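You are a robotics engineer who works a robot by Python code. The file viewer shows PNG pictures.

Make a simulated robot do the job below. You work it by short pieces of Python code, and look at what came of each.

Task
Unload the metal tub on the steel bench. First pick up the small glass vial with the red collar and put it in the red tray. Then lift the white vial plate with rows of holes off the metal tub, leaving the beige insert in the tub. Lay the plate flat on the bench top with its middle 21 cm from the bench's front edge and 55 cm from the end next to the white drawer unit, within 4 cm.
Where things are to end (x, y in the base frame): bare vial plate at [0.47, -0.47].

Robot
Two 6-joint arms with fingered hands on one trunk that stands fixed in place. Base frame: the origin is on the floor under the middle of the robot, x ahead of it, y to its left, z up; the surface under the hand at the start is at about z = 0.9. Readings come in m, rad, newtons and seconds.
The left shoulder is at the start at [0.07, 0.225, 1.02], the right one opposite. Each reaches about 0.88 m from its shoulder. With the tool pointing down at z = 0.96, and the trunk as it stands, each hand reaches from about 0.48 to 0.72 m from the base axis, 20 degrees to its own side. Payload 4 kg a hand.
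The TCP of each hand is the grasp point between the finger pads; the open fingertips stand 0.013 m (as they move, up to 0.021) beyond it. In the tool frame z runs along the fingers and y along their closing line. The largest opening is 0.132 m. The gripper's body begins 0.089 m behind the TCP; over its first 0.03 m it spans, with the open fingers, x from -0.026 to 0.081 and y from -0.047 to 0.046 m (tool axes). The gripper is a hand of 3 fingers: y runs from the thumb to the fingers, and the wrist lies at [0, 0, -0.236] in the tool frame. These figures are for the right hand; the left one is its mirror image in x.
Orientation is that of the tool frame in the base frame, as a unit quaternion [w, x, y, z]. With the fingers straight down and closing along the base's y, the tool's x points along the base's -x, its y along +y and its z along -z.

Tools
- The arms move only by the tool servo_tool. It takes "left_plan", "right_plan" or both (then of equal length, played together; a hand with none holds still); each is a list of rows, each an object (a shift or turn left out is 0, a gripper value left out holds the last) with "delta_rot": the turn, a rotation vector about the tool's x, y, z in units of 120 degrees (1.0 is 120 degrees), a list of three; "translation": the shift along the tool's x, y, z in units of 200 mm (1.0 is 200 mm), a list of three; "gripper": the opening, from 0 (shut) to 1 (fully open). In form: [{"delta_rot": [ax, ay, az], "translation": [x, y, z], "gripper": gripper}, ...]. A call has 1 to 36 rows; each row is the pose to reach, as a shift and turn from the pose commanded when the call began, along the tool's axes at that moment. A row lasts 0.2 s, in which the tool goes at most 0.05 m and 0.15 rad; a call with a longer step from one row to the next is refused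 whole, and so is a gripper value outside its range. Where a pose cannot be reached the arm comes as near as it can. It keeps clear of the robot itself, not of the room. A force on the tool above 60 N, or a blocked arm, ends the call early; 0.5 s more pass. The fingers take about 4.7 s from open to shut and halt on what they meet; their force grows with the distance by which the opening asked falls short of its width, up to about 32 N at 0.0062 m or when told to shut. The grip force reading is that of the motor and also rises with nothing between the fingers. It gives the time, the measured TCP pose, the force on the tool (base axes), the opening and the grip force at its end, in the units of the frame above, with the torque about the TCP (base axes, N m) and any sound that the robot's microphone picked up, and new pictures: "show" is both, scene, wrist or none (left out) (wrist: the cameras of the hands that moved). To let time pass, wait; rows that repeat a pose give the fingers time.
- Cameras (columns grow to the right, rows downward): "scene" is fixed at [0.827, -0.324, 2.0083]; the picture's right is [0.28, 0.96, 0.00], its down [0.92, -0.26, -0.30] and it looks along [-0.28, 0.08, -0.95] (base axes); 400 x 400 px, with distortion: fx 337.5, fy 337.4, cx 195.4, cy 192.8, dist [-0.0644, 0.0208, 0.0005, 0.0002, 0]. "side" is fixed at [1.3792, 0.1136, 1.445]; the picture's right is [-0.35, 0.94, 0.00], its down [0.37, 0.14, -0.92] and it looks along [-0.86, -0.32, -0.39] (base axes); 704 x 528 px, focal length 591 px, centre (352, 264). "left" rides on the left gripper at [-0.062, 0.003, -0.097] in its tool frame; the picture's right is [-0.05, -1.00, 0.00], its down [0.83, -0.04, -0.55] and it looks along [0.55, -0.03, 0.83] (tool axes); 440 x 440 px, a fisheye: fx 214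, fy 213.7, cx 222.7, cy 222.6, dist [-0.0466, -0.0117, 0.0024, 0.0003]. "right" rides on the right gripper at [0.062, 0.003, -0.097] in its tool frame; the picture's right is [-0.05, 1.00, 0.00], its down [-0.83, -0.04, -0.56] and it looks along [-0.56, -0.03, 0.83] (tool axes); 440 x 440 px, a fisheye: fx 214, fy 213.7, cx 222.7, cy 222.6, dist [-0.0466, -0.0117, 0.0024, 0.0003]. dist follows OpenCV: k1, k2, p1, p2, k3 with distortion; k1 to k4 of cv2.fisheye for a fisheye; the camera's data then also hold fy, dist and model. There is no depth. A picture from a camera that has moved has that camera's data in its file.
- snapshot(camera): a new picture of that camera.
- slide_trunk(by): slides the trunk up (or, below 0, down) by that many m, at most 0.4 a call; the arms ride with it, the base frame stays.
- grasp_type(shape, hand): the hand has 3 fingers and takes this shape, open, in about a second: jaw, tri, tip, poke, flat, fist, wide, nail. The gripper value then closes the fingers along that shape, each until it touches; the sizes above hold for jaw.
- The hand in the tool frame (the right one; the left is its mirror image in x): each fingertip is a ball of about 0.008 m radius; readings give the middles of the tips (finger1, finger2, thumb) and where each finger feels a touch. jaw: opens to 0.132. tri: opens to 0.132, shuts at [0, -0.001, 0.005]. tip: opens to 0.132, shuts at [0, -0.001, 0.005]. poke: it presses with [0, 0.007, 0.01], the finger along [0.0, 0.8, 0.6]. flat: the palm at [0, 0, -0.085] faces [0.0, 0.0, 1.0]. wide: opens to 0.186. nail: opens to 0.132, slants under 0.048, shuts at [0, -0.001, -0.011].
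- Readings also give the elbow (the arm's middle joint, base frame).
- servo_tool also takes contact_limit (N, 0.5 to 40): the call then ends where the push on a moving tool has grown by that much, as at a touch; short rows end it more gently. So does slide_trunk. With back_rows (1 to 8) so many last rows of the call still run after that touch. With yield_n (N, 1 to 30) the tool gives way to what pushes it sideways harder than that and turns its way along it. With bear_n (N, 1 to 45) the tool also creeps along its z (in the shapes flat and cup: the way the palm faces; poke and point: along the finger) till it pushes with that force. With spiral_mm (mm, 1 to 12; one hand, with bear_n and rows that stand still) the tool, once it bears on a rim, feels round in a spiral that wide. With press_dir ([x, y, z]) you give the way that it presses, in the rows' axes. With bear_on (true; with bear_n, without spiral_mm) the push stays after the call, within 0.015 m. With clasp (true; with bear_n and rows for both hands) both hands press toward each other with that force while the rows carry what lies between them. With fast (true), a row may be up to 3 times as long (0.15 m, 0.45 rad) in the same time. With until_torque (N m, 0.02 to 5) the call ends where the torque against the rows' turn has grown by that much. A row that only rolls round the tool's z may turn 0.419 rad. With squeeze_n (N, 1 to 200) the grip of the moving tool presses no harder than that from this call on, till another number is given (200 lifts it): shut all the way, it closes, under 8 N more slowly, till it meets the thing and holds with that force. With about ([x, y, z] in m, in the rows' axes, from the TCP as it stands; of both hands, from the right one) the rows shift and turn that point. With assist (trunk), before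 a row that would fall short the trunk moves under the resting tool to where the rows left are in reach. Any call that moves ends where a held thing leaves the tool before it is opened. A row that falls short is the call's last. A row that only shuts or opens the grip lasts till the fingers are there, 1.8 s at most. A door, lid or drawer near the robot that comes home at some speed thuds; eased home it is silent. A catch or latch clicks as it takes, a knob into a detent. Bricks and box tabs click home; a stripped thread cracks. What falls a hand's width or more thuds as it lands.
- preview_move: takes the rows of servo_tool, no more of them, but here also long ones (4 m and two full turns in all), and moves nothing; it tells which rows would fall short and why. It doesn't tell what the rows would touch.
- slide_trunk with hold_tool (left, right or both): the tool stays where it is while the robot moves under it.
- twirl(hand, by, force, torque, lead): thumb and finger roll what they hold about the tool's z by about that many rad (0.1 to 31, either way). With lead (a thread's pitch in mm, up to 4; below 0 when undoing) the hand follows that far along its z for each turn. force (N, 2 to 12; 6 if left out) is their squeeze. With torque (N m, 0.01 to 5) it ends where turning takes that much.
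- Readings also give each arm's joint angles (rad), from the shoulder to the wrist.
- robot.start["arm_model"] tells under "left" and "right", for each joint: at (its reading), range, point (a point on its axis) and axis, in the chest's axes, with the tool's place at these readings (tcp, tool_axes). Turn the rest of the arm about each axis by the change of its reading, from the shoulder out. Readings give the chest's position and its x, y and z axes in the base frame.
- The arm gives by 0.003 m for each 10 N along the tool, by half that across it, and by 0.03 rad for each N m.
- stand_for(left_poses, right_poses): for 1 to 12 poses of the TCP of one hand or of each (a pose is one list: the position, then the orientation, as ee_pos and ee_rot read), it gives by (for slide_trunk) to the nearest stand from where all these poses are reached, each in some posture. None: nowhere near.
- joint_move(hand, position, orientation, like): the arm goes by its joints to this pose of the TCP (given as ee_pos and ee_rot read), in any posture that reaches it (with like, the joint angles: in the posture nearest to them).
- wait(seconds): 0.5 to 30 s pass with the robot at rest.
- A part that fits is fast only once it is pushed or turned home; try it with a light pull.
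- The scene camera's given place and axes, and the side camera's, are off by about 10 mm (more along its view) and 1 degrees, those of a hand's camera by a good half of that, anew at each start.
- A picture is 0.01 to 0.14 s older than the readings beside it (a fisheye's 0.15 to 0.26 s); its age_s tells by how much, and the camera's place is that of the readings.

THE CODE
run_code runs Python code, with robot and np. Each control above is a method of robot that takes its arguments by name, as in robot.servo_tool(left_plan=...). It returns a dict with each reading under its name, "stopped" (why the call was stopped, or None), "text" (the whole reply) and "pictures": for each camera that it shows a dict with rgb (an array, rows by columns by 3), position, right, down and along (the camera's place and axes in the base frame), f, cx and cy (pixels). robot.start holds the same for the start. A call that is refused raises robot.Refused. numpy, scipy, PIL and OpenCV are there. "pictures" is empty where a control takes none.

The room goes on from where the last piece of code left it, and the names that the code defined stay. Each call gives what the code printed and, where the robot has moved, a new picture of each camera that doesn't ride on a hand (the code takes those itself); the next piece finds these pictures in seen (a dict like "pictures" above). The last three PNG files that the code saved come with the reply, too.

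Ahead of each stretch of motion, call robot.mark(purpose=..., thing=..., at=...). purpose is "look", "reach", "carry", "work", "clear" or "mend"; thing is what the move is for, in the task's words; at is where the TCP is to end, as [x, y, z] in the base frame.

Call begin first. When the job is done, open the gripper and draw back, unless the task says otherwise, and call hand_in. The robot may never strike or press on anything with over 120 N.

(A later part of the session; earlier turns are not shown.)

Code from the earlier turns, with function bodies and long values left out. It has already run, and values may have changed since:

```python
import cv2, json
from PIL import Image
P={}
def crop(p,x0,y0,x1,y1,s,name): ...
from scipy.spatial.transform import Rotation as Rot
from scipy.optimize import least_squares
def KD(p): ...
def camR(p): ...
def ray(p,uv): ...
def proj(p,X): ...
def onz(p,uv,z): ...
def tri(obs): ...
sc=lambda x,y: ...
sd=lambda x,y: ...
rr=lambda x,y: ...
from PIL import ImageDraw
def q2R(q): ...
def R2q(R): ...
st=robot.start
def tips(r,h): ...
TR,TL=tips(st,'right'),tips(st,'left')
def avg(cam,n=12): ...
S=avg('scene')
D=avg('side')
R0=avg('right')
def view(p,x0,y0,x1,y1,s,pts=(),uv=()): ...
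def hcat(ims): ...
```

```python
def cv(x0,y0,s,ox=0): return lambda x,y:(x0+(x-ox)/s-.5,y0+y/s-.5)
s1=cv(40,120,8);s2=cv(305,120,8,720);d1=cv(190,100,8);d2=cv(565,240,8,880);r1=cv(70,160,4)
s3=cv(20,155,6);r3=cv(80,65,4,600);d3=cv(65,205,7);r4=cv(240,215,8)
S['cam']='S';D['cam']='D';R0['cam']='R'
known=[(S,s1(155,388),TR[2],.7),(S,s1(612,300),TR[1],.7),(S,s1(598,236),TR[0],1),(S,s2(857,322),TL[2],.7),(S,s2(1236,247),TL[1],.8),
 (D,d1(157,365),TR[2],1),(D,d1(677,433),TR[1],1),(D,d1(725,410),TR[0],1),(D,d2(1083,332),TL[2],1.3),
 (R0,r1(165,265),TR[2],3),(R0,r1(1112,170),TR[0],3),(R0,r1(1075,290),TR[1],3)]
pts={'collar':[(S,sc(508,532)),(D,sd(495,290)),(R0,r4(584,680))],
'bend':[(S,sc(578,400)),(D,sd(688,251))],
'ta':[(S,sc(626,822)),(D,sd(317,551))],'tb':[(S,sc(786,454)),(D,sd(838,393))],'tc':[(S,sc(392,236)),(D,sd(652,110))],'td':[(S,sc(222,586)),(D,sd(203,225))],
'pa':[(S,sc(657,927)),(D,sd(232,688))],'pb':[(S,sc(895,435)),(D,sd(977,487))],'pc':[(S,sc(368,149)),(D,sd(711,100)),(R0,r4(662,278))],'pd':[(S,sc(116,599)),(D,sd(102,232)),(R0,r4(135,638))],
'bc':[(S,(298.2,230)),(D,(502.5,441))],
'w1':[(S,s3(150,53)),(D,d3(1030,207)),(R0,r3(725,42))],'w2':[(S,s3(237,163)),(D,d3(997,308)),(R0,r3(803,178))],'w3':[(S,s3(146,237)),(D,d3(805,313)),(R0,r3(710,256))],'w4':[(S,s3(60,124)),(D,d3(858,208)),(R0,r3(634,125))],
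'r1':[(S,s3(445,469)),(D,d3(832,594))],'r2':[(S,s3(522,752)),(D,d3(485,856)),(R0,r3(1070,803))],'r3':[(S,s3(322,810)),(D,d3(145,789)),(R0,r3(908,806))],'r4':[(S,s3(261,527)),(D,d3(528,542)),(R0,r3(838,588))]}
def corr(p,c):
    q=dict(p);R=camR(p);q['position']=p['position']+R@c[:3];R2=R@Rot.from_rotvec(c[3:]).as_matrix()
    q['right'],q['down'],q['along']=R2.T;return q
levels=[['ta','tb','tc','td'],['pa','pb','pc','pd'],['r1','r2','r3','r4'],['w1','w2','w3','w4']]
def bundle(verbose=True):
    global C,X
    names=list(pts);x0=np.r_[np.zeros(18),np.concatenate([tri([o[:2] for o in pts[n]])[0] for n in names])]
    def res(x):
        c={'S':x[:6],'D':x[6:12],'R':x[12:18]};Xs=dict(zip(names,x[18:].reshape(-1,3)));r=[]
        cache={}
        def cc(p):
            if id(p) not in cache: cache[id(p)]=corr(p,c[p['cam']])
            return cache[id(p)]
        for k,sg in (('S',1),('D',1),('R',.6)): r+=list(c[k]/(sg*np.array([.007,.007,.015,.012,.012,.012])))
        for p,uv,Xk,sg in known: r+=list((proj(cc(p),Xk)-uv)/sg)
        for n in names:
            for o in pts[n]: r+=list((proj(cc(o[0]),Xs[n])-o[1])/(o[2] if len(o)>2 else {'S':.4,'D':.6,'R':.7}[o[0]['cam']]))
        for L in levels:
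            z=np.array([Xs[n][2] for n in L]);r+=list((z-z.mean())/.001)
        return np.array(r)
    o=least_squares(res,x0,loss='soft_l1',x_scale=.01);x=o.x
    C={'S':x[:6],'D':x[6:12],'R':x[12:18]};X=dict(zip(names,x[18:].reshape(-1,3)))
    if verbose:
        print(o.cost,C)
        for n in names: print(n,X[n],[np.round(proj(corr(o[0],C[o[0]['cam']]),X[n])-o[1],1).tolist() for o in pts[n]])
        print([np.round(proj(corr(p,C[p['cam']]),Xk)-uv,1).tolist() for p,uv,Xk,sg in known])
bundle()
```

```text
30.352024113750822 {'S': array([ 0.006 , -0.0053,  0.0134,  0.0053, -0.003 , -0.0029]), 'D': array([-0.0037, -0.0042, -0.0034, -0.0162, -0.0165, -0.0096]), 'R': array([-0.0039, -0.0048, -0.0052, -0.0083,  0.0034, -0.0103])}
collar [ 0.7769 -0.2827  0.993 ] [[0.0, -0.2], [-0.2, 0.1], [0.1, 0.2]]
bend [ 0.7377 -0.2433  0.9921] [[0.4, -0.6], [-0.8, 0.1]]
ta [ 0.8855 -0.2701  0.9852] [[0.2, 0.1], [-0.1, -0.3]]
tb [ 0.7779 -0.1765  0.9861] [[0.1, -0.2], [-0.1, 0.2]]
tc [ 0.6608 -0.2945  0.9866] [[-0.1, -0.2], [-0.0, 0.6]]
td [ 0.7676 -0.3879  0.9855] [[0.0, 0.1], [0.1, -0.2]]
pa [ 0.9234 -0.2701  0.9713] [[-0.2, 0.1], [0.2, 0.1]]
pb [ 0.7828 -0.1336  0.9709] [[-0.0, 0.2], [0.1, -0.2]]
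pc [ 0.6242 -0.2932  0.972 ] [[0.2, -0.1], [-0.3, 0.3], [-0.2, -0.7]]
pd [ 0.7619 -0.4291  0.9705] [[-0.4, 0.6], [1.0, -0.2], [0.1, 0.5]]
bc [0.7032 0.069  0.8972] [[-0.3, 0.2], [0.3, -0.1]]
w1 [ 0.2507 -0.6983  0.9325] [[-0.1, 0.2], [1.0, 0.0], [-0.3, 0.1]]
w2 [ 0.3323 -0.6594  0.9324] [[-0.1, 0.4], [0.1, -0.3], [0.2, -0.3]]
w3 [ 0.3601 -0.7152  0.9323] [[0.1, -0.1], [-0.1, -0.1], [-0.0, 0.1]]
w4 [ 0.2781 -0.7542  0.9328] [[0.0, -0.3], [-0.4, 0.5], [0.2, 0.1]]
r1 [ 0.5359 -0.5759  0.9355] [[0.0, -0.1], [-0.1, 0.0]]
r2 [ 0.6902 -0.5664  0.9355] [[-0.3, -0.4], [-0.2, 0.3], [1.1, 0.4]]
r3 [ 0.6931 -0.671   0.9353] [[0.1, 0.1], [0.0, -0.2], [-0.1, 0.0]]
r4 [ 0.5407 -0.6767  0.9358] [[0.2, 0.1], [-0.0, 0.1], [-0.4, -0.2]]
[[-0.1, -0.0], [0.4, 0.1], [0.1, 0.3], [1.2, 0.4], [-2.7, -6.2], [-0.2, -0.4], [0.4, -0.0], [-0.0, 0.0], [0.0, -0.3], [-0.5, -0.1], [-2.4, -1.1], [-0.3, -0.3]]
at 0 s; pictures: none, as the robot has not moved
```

```python
known=[k for i,k in enumerate(known) if i!=4]
bundle(False)
AM=robot.start['arm_model']['right']
def fk(q,cp,cR):
    R=np.eye(3);t=np.zeros(3);J=[]
    for i in range(7):
        a=np.array(AM['axis'][i]);p=np.array(AM['point'][i]);J.append(cp+cR@(R@p+t))
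        if not a.any(): continue
        Ri=Rot.from_rotvec(a/np.linalg.norm(a)*(q[i]-AM['at'][i])).as_matrix()
        t=t+R@(p-Ri@p);R=R@Ri
    return cp+cR@(R@np.array(AM['tcp'])+t),cR@R@np.array(AM['tool_axes']).T,J
cp0=np.array(st['chest position']);cR0=np.array(st['chest axes']).T
print(fk(st['right_joint angles'],cp0,cR0)[:2])
idx=[0,1,3,4,5,6];lo=np.array([AM['range'][i][0] for i in idx]);hi=np.array([AM['range'][i][1] for i in idx])
def ik(p,R,dz,q0):
    cp=cp0+cR0[:,2]*dz
    def f(x):
        q=np.zeros(7);q[idx]=x;a,b,_=fk(q,cp,cR0);return np.r_[a-p,.3*Rot.from_matrix(b@R.T).as_rotvec()]
    o=least_squares(f,np.clip(np.array(q0)[idx],lo+1e-3,hi-1e-3),bounds=(lo,hi));q=np.zeros(7);q[idx]=o.x
    return q.round(2),round(float(np.linalg.norm(o.fun)),4)
Rdown=np.diag([-1.,1,-1])
def ori(yaw,tx=0,ty=0):
    # yaw about base z from start pose; tx: lean of the fingers toward tool -x; ty: lean toward tool +y (deg)
    return Rot.from_euler('z',yaw,degrees=True).as_matrix()@Rdown@Rot.from_euler('YX',[-tx,-ty],degrees=True).as_matrix()
u=np.array([1,1,0])/2**.5;v=np.array([1,-1,0])/2**.5
qA=[1.8,.1,0,.6,2.6,1.4,1.2];qB=[1.8,.1,0,.6,0,-1.2,-1.57]
pc=np.mean([X[k] for k in ['ta','tb','tc','td']],0);print(pc)
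cands={'vial16':([.754,-.26,1.0],ori(-45,16,0)),'vial8,8':([.754,-.26,1.0],ori(-45,8,8)),'vial11,5':([.754,-.26,1.0],ori(-45,11,5)),
'tray':([.61,-.62,.92],ori(-45,11,5)),'plate':(pc-.06*u,ori(45,12,0)),'place':(np.array([.47,-.47,.915])-.06*u,ori(45,12,0)),'place0':(np.array([.41,-.47,.915]),ori(0,12,0))}
for n,(p,R) in cands.items():
    print(n,R[:,2],ik(np.array(p),R,.2,qA),ik(np.array(p),R,.2,qB))
    print('   ',robot.stand_for(right_poses=[list(map(float,p))+list(map(float,R2q(R)))])['text'])
```

```text
(array([ 0.3925, -0.493 ,  1.2057]), array([[-0.9997, -0.0043, -0.0264],
       [-0.0043,  1.    , -0.0018],
       [ 0.0264, -0.0017, -0.9997]]))
[ 0.7747 -0.2827  0.9863]
vial16 [ 0.1949 -0.1949 -0.9613] (array([ 1.88, -0.04,  0.  ,  0.61,  2.86,  1.07,  2.51]), 0.017) (array([ 1.83, -0.02,  0.  ,  0.49, -0.21, -1.15, -0.7 ]), 0.0)
    by: None
vial8,8 [ 0.1959  0.001  -0.9806] (array([ 2.02, -0.01,  0.  ,  0.92,  2.86,  0.83,  2.54]), 0.0706) (array([ 1.83,  0.06,  0.  ,  0.48, -0.  , -1.15, -0.85]), 0.0)
    by: None
vial11,5 [ 0.196  -0.0728 -0.9779] (array([ 1.97, -0.02,  0.  ,  0.82,  2.86,  0.92,  2.53]), 0.0508) (array([ 1.83,  0.03,  0.  ,  0.49, -0.08, -1.14, -0.79]), 0.0)
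    by: None
tray [ 0.196  -0.0728 -0.9779] (array([1.97, 0.72, 0.  , 0.85, 2.86, 0.82, 1.81]), 0.0133) (array([ 1.87,  0.7 ,  0.  ,  0.69, -0.15, -0.92, -1.41]), 0.0)
    by: None
plate [ 0.147   0.147  -0.9781] (array([2.15, 0.18, 0.  , 1.18, 2.86, 0.69, 0.84]), 0.098) (array([ 1.77,  0.22,  0.  ,  0.41,  0.14, -1.25, -2.61]), 0.0)
    by: None
place [ 0.147   0.147  -0.9781] (array([2.92, 1.57, 0.  , 1.67, 1.7 , 1.23, 0.84]), 0.0164) (array([ 2.92,  1.57,  0.  ,  1.67, -1.45, -1.23, -2.3 ]), 0.0165)
    by: None
place0 [ 0.2079  0.     -0.9781] (array([2.91, 1.57, 0.  , 1.95, 1.4 , 1.23, 1.99]), 0.0326) (array([ 2.91,  1.57,  0.  ,  1.95, -1.74, -1.23, -1.16]), 0.0327)
    by: None
at 0 s; pictures: scene, side
```

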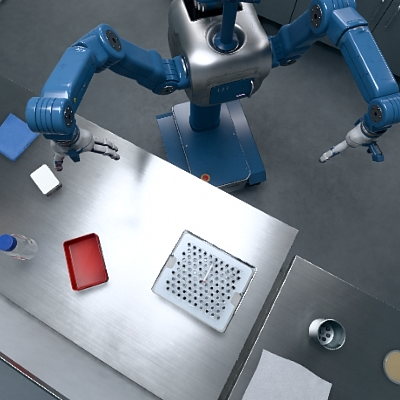

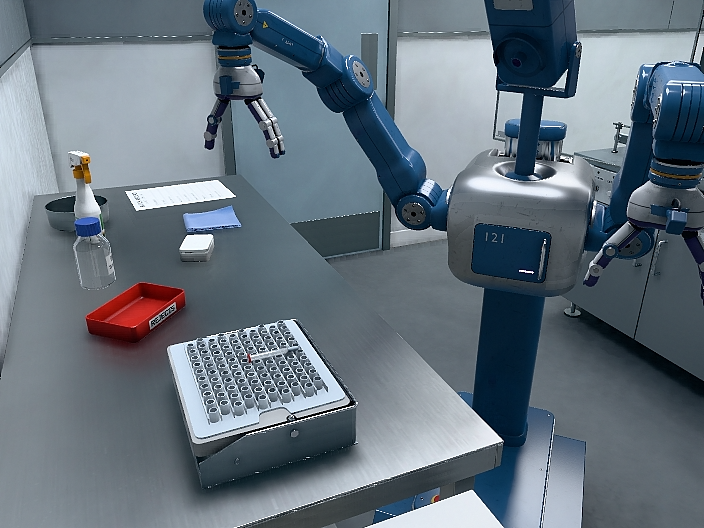

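```python
cur=robot.start
def pose(r): return np.array(r['right_ee_pos']),q2R(r['right_ee_rot'])
def row(p0,Rz,p,R,g=None):
    d={'translation':(Rz.T@(np.array(p)-p0)/.2).tolist(),'delta_rot':(Rot.from_matrix(Rz.T@R).as_rotvec()/np.radians(120)).tolist()}
    if g is not None:d['gripper']=float(g)
    return d
def PQ(p,R): return list(map(float,p))+list(map(float,R2q(R)))
p0,Rs=pose(cur)
print(robot.stand_for(right_poses=[PQ(p0,Rs)]))
for n,(p,R) in cands.items():
    print(n,robot.preview_move(right_plan=[row(p0,Rs,p,R)])['text'])
```

```text
{'stopped': None, 'text': 'by: 0.0', 'by': 0.0, 'pictures': {}}
vial16 right hand would fall short: row 1 (row 1: joint 4 at its end (1 is at the shoulder); short by 0.219 m and 0.419 rad; the last pose is in reach with the trunk moved by 0.15 m; with assist the robot looks for a place from which the rows are in reach)
right fingertips at the last pose, as now bent (base frame): [[0.8, -0.2, 0.992], [0.816, -0.216, 0.999], [0.702, -0.313, 0.997]]
vial8,8 right hand would fall short: row 1 (row 1: joint 4 at its end (1 is at the shoulder); short by 0.28 m and 0.506 rad; the last pose is in reach with the trunk moved by 0.15 m; with assist the robot looks for a place from which the rows are in reach)
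right fingertips at the last pose, as now bent (base frame): [[0.798, -0.198, 1.004], [0.815, -0.215, 1.008], [0.704, -0.313, 0.986]]
vial11,5 right hand would fall short: row 1 (row 1: joint 4 at its end (1 is at the shoulder); short by 0.262 m and 0.471 rad; the last pose is in reach with the trunk moved by 0.15 m; with assist the robot looks for a place from which the rows are in reach)
right fingertips at the last pose, as now bent (base frame): [[0.798, -0.199, 1.0], [0.815, -0.215, 1.004], [0.703, -0.313, 0.99]]
tray every row is in reach
right fingertips at the last pose, as now bent (base frame): [[0.655, -0.559, 0.92], [0.671, -0.575, 0.924], [0.56, -0.674, 0.91]]
plate right hand would fall short: row 1 (row 1: joint 4 at its end (1 is at the shoulder); short by 0.232 m and 0.454 rad; the last pose is in reach with the trunk moved by 0.15 m; with assist the robot looks for a place from which the rows are in reach)
right fingertips at the last pose, as now bent (base frame): [[0.673, -0.28, 0.979], [0.689, -0.263, 0.984], [0.786, -0.377, 0.983]]
place right hand would fall short: row 1 (row 1: joint 1 at its end (1 is at the shoulder); short by 0.262 m and 0.75 rad; the last pose is in reach with the trunk moved by -0.3 m; with assist the robot looks for a place from which the rows are in reach)
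right fingertips at the last pose, as now bent (base frame): [[0.368, -0.467, 0.907], [0.385, -0.451, 0.912], [0.482, -0.564, 0.911]]
place0 right hand would fall short: row 1 (row 1: joint 1 at its end (1 is at the shoulder); short by 0.268 m and 0.244 rad; no clear posture reaches the last pose from here; it does with the tool turned by [-0.367, 0.367, -0.087] rad about the base axes; with assist the robot looks for a place from which the rows are in reach)
right fingertips at the last pose, as now bent (base frame): [[0.4, -0.396, 0.907], [0.423, -0.396, 0.912], [0.411, -0.545, 0.911]]
at 0 s; pictures: scene, side
```

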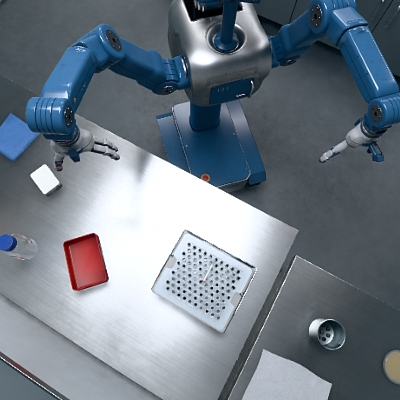

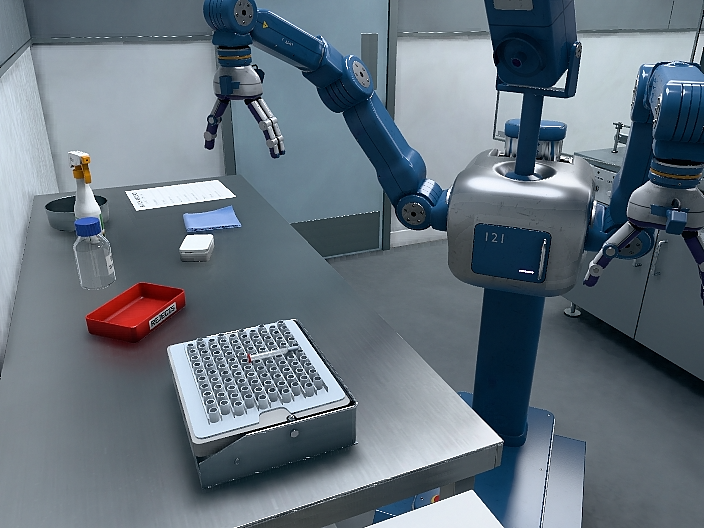

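```python
def pv(p,R):
    p0,Rs=pose(cur);return robot.preview_move(right_plan=[row(p0,Rs,p,R)])['text'].split('\n')[0]
sh=cp0+cR0@np.array(AM['point'][1])
for x in [.61,.62,.63,.64,.65,.67]:
    p=np.array([x,-.62,.92]);R=ori(-45,11,5);print(x,round(np.linalg.norm(p-.236*R[:,2]-sh),4),pv(p,R))
for t in [0,2,4,6,8]:
    p=np.array([.754,-.26,1.0]);R=ori(-45,t,t);print('vial',t,round(np.linalg.norm((p-.236*R[:,2]-sh)[:2]),4),pv(p,R).split('rad;')[1][:110])
for d,t in [(.06,10),(.06,8),(.06,6),(.06,4),(.06,0)]:
    p=pc-d*u;R=ori(45,t,0);print('plate',d,t,round(np.linalg.norm((p-.236*R[:,2]-sh)[:2]),4),pv(p,R).split('rad;')[1][:110])
for yaw in [70,60,45,20,0,-20,-45,-70]:
    R=ori(yaw,10,0);p=np.array([.47,-.47,.915])+.06*ori(yaw)[:,0]
    print(yaw,[ik(p,R,dz,[2.5,1,0,1.7,-1,-1.2,-1.5]) for dz in (.2,.28)],robot.stand_for(right_poses=[PQ(p,R)])['text'])
```

```text
0.61 0.6359 every row is in reach
0.62 0.6437 right hand would fall short: row 1 (row 1: joint 4 at its end (1 is at the shoulder); short by 0.012 m and 0.017 rad; another posture of the arm reaches the last pose; with assist the robot looks for a place from which the rows are in reach)
0.63 0.6516 right hand would fall short: row 1 (row 1: joint 4 at its end (1 is at the shoulder); short by 0.033 m and 0.07 rad; the last pose is in reach with the trunk moved by 0.05 m; with assist the robot looks for a place from which the rows are in reach)
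0.64 0.6595 right hand would fall short: row 1 (row 1: joint 4 at its end (1 is at the shoulder); short by 0.049 m and 0.105 rad; no clear posture reaches the last pose from here; it does with the tool turned by [-0.175, -0.192, -0.017] rad about the base axes; with assist the robot looks for a place from which the rows are in reach)
0.65 0.6675 right hand would fall short: row 1 (row 1: joint 4 at its end (1 is at the shoulder); short by 0.073 m and 0.157 rad; no clear posture reaches the last pose from here; it does with the tool turned by [0.0, -0.524, 0.035] rad about the base axes; with assist the robot looks for a place from which the rows are in reach)
0.67 0.6836 right hand would fall short: row 1 (row 1: joint 4 at its end (1 is at the shoulder); short by 0.113 m and 0.227 rad; no clear posture reaches the last pose from here; it does with the tool turned by [0.0, -0.524, 0.035] rad about the base axes; with assist the robot looks for a place from which the rows are in reach)
vial 0 0.6859  no clear posture reaches the last pose from here; it does with the tool turned by [0.0, -0.524, 0.0] rad abou
vial 2 0.6743  no clear posture reaches the last pose from here; it does with the tool turned by [0.0, -0.524, 0.0] rad abou
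vial 4 0.6627  no clear posture reaches the last pose from here; it does with the tool turned by [0.0, -0.524, 0.0] rad abou
vial 6 0.6512  no clear posture reaches the last pose from here; it does with the tool turned by [0.0, -0.524, 0.0] rad abou
vial 8 0.6398  the last pose is in reach with the trunk moved by 0.15 m; with assist the robot looks for a place from which 
plate 0.06 10 0.6472  no clear posture reaches the last pose from here; it does with the tool turned by [-0.367, -0.367, -0.087] ra
plate 0.06 8 0.6518  no clear posture reaches the last pose from here; it does with the tool turned by [-0.367, -0.367, -0.07] rad
plate 0.06 6 0.6564  no clear posture reaches the last pose from here; it does with the tool turned by [-0.367, -0.367, -0.052] ra
plate 0.06 4 0.6611  no clear posture reaches the last pose from here; it does with the tool turned by [-0.367, -0.367, -0.035] ra
plate 0.06 0 0.6708  no clear posture reaches the last pose from here; it does with the tool turned by [0.0, -0.524, 0.0] rad abou
70 [(array([ 2.59,  1.21,  0.  ,  1.54, -0.99, -0.98, -2.94]), 0.0), (array([ 2.31,  1.11,  0.  ,  1.53, -0.85, -0.7 , -3.  ]), 0.0124)] by: 0.1
60 [(array([ 2.76,  1.39,  0.  ,  1.62, -1.24, -1.09, -2.64]), 0.0), (array([ 2.32,  1.15,  0.  ,  1.53, -0.87, -0.7 , -2.85]), 0.0)] by: 0.2
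45 [(array([ 2.93,  1.57,  0.  ,  1.69, -1.48, -1.25, -2.27]), 0.0122), (array([ 2.48,  1.32,  0.  ,  1.65, -1.23, -0.76, -2.36]), 0.0)] by: None
20 [(array([ 2.92,  1.57,  0.  ,  1.82, -1.6 , -1.24, -1.67]), 0.0281), (array([ 2.68,  1.57,  0.  ,  1.81, -1.67, -0.96, -1.67]), 0.0075)] by: None
0 [(array([ 2.92,  1.57,  0.  ,  1.94, -1.72, -1.25, -1.17]), 0.0268), (array([ 2.67,  1.57,  0.  ,  1.92, -1.82, -0.98, -1.14]), 0.0063)] by: None
-20 [(array([ 2.91,  1.57,  0.  ,  2.05, -1.81, -1.28, -0.7 ]), 0.0132), (array([ 2.49,  1.29,  0.  ,  2.  , -1.83, -0.77, -0.54]), 0.0)] by: None
-45 [(array([ 2.66,  1.1 ,  0.  ,  2.08, -1.63, -0.9 , -0.08]), 0.0), (array([ 2.32,  0.91,  0.  ,  1.99, -1.75, -0.57,  0.13]), 0.0)] by: 0.2
-70 [(array([ 2.49,  0.75,  0.  ,  1.99, -1.35, -0.7 ,  0.33]), 0.0), (array([ 2.22,  0.65,  0.  ,  1.91, -1.47, -0.48,  0.49]), 0.0)] by: 0.1
at 0 s; pictures: scene, side
```

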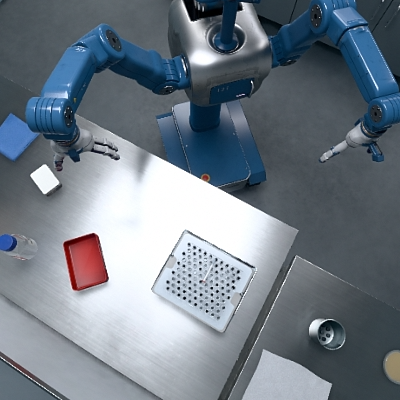

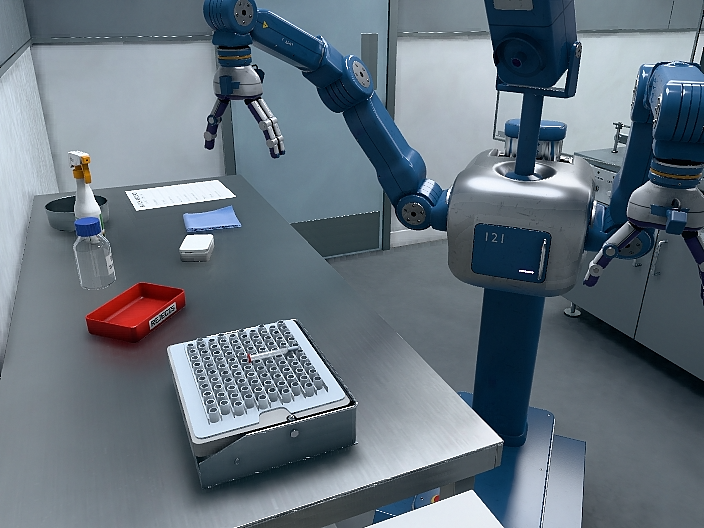

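```python
Sc,Dc=corr(S,C['S']),corr(D,C['D'])
_,_,J=fk(st['right_joint angles'],cp0,cR0)
W=p0-.236*Rs[:,2]
print(J[1],J[3],J[5],W,np.linalg.norm(W-J[3]))
view(Sc,10,0,210,180,5,[J[1],J[3],J[5],W]).save('a.png')
view(Dc,190,0,470,250,4,[J[1],J[3],J[5],W]).save('b.png')
```

```text
[ 0.0689 -0.2255  1.0197] [ 0.1381 -0.3863  1.2923] [ 0.3988 -0.4926  1.442 ] [ 0.4262 -0.4926  1.4349] 0.33863022940291504
at 0 s; pictures: a.png, b.png
```

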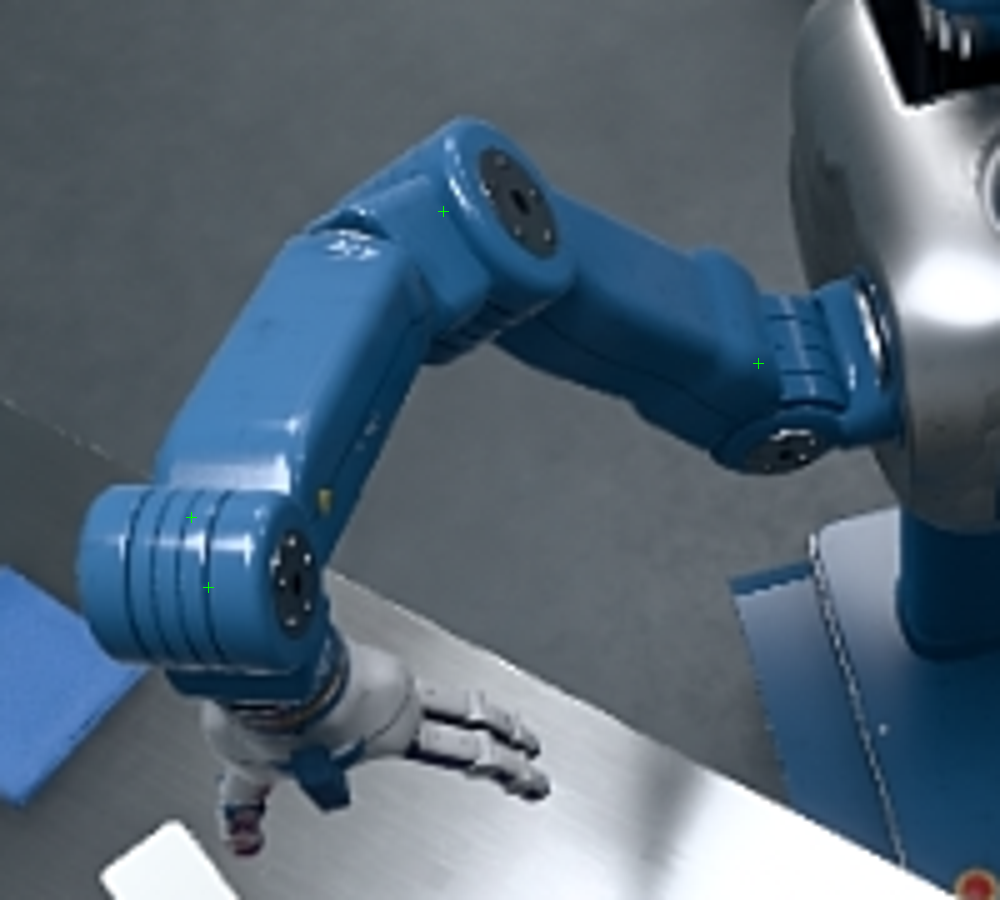

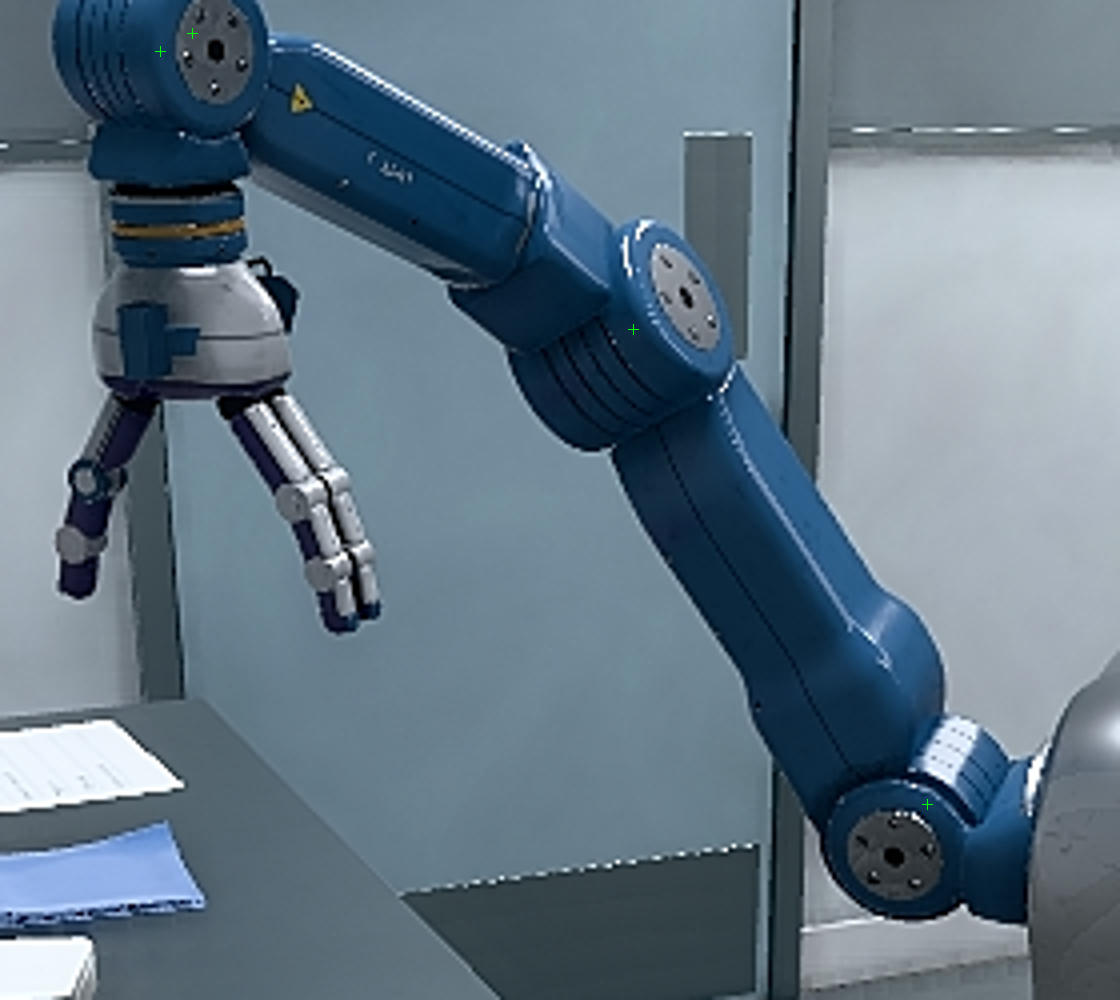

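```python
a=cv(10,0,5);b=cv(190,0,4)
for n,s_,d_ in [('elbow',(518,200),(686,297)),('sh',(786,454),(894,856)),('wr',(294,581),(216,50))]:
    print(n,tri([(Sc,a(*s_)),(Dc,b(*d_))]))
print(J[3]+.045*np.array(AM['axis'][3]),W+.04*np.array(AM['axis'][5]))
print(robot.start['text'])
```

```text
elbow (array([ 0.1626, -0.3465,  1.3136]), [array([-0.1,  0.1]), array([ 0.2, -0.1])])
sh (array([ 0.1396, -0.2249,  1.0106]), [array([-0.1,  0.1]), array([ 0.3, -0.1])])
wr (array([ 0.4339, -0.46  ,  1.4358]), [array([-0.1,  0.1]), array([ 0.2, -0. ])])
[ 0.1408 -0.3473  1.3145] [ 0.4394 -0.4548  1.4347]
time: 0.0
left_ee_pos: [0.5473, 0.2242, 1.0922]
left_ee_rot: [-0.001, 0.0, 1.0, 0.0]
left_force: [0.3, 0.4, 0.7]
left_ft_torque: [-0.05, 0.02, -0.02]
left_width: 0.1318
left_grip_force: 0.0
left_shape: jaw
left_fingertips: [[-0.0118, 0.074, 0.0053], [0.0118, 0.0738, 0.0051], [-0.0009, -0.0752, 0.0044]]
left_joint angles: [2.806, 0.0, 0.0, 1.255, 0.0, -1.534, 1.571]
left_elbow: [0.2029, 0.2255, 1.3152]
right_ee_pos: [0.4149, -0.4931, 1.1992]
right_ee_rot: [-0.024, -0.002, 1.0, -0.001]
right_force: [0.0, 0.1, 0.1]
right_ft_torque: [-0.02, 0.01, 0.05]
right_width: 0.1319
right_grip_force: 0.1
right_shape: jaw
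right_fingertips: [[0.0118, 0.0738, 0.0053], [-0.0113, 0.0743, 0.0044], [0.0004, -0.0758, 0.0034]]
right_joint angles: [3.0, 0.522, 0.0, 0.932, 2.562, 2.005, 1.232]
right_elbow: [0.1394, -0.3833, 1.2932]
trunk travel left (down, up): [-0.553, 0.287]
chest position: [0.0183, -0.0005, 1.0193]
chest axes: [[0.9998, 0.0001, -0.019], [-0.0001, 1.0, 0.0], [0.019, 0.0, 0.9998]]
at 0 s; pictures: none, as the robot has not moved
```

```python
def show(r,h='right'):
    print('\n'.join(l for l in r['text'].split('\n') if not l.startswith('left_')))
pA=np.array([.705,-.275,1.11]);RA=ori(-45,13,0)
robot.mark(purpose='reach',thing='small glass vial with the red collar',at=pA.tolist())
cur=robot.slide_trunk(by=.24);show(cur)
qq,e=ik(pA,RA,.24,qB);print(qq,e)
cur=robot.joint_move(hand='right',position=pA.tolist(),orientation=list(map(float,R2q(RA))),like=qq.tolist());show(cur)
R1=avg('right',8);R1['cam']='R';st1=cur
view(R1,0,0,440,440,3).save('a.png')
```

```text
time: 3.2
right_ee_pos: [0.4185, -0.4934, 1.4379]
right_ee_rot: [-0.03, -0.001, 1.0, 0.001]
right_force: [0.5, -1.1, 0.6]
right_ft_torque: [-0.02, 0.0, 0.0]
right_width: 0.1319
right_grip_force: 0.0
right_shape: jaw
right_fingertips: [[0.0118, 0.0738, 0.0053], [-0.0113, 0.0743, 0.0044], [0.0004, -0.0758, 0.0034]]
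right_joint angles: [2.995, 0.522, 0.0, 0.923, 2.56, 2.023, 1.229]
right_elbow: [0.1393, -0.3847, 1.5329]
trunk travel left (down, up): [-0.793, 0.047]
chest position: [0.024, -0.0004, 1.2605]
chest axes: [[0.9998, 0.0001, -0.0193], [-0.0001, 1.0, 0.0001], [0.0193, -0.0001, 0.9998]]
[ 2.17  0.02  0.    0.93 -0.19 -1.08 -0.73] 0.0
time: 9.2
right_ee_pos: [0.7038, -0.2746, 1.1102]
right_ee_rot: [0.104, 0.381, 0.918, -0.043]
right_force: [-0.7, -0.6, 0.2]
right_ft_torque: [0.0, -0.01, 0.0]
right_width: 0.132
right_grip_force: 0.1
right_shape: jaw
right_fingertips: [[0.0118, 0.0738, 0.0053], [-0.0113, 0.0743, 0.0044], [0.0004, -0.0758, 0.0034]]
right_joint angles: [2.271, 0.024, 0.0, 1.084, -0.202, -1.014, -0.709]
right_elbow: [0.3354, -0.2327, 1.4458]
trunk travel left (down, up): [-0.793, 0.047]
chest position: [0.0238, -0.0003, 1.2605]
chest axes: [[0.9998, 0.0001, -0.0191], [-0.0001, 1.0, 0.0001], [0.0191, -0.0001, 0.9998]]
at 9 s; pictures: scene, side, a.png
```

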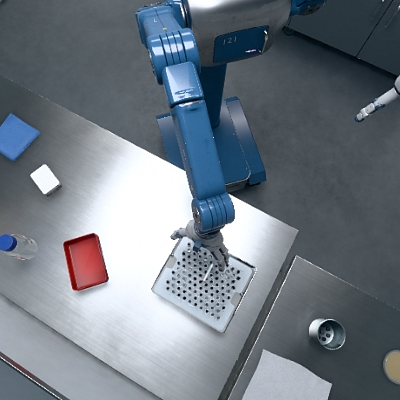

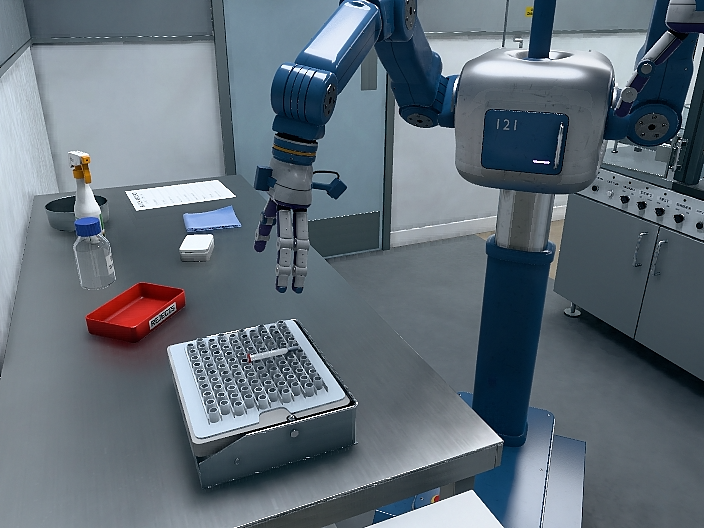

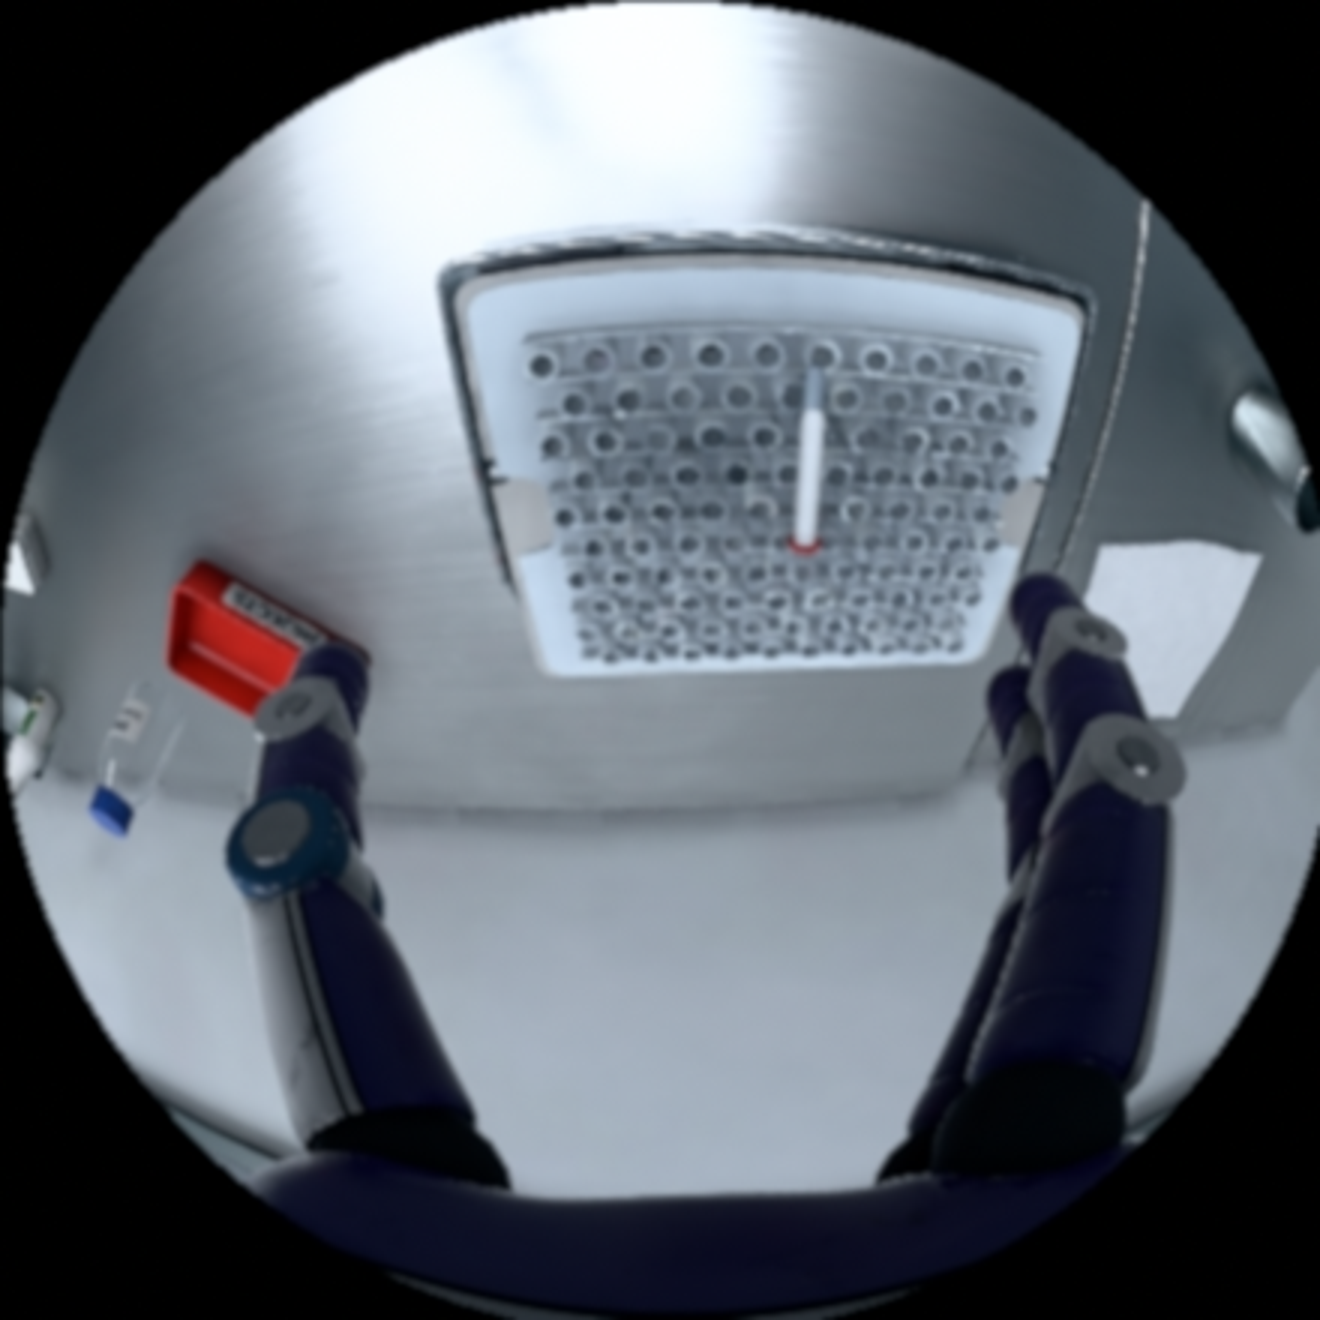

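```python
Ex=Rot.from_euler('y',.0192).as_matrix()
cp0=Ex@np.array(st['chest position']);cR0=Ex@np.array(st['chest axes']).T
print(fk(cur['right_joint angles'],cp0+cR0[:,2]*.24,cR0)[:2],pose(cur))
S1=avg('scene',8);S1['cam']='S';D1=avg('side',8);D1['cam']='D'
T1=tips(cur,'right')
R1c=corr(R1,C['R'])
view(R1c,140,70,375,235,6,[X[k] for k in ['collar','bend','ta','tb','tc','td','pa','pb','pc','pd']]).save('a.png')
hcat([view(corr(D1,C['D']),240,200,330,310,8,T1),view(corr(S1,C['S']),160,215,240,285,8,T1)]).save('b.png')
view(D,185,370,345,445,9).save('c.png')
for t in [4,6,8,10,12,14,16]:
    print(t,pv([.754,-.26,.99],ori(-45,t,0))[:170],ik(np.array([.754,-.26,.99]),ori(-45,t,0),.24,qB))
```

```text
(array([ 0.7079, -0.2748,  1.1103]), array([[-0.6878,  0.7088,  0.1567],
       [ 0.6909,  0.7054, -0.1586],
       [-0.223 , -0.0009, -0.9748]])) (array([ 0.7038, -0.2746,  1.1102]), array([[-0.6882,  0.7081,  0.1581],
       [ 0.6902,  0.7061, -0.1581],
       [-0.2236,  0.0003, -0.9747]]))
4 right hand would fall short: row 1 (row 1: the arm is stretched; short by 0.049 m and 0.052 rad; no clear posture reaches the last pose from here; it does with the tool t (array([ 1.63,  0.04,  0.  ,  0.19, -0.05, -1.37, -0.81]), 0.0024)
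6 right hand would fall short: row 1 (row 1: the arm is stretched; short by 0.042 m and 0.035 rad; no clear posture reaches the last pose from here; it does with the tool t (array([ 1.73,  0.03,  0.  ,  0.38, -0.08, -1.25, -0.79]), 0.0)
8 right hand would fall short: row 1 (row 1: the arm is stretched; short by 0.034 m and 0.017 rad; no clear posture reaches the last pose from here; it does with the tool t (array([ 1.79,  0.02,  0.  ,  0.52, -0.11, -1.16, -0.76]), 0.0)
10 right hand would fall short: row 1 (row 1: the arm is stretched; short by 0.024 m and 0.017 rad; no clear posture reaches the last pose from here; it does with the tool t (array([ 1.84,  0.01,  0.  ,  0.61, -0.14, -1.08, -0.74]), 0.0)
12 right hand would fall short: row 1 (row 1: the arm is stretched; short by 0.014 m and 0.0 rad; no clear posture reaches the last pose from here; it does with the tool tur (array([ 1.87, -0.  ,  0.  ,  0.69, -0.17, -1.02, -0.71]), 0.0)
14 every row is in reach (array([ 1.9 , -0.01,  0.  ,  0.75, -0.21, -0.97, -0.67]), 0.0)
16 every row is in reach (array([ 1.93, -0.02,  0.  ,  0.81, -0.25, -0.91, -0.63]), 0.0)
at 9 s; pictures: scene, side, a.png, b.png, c.png
```

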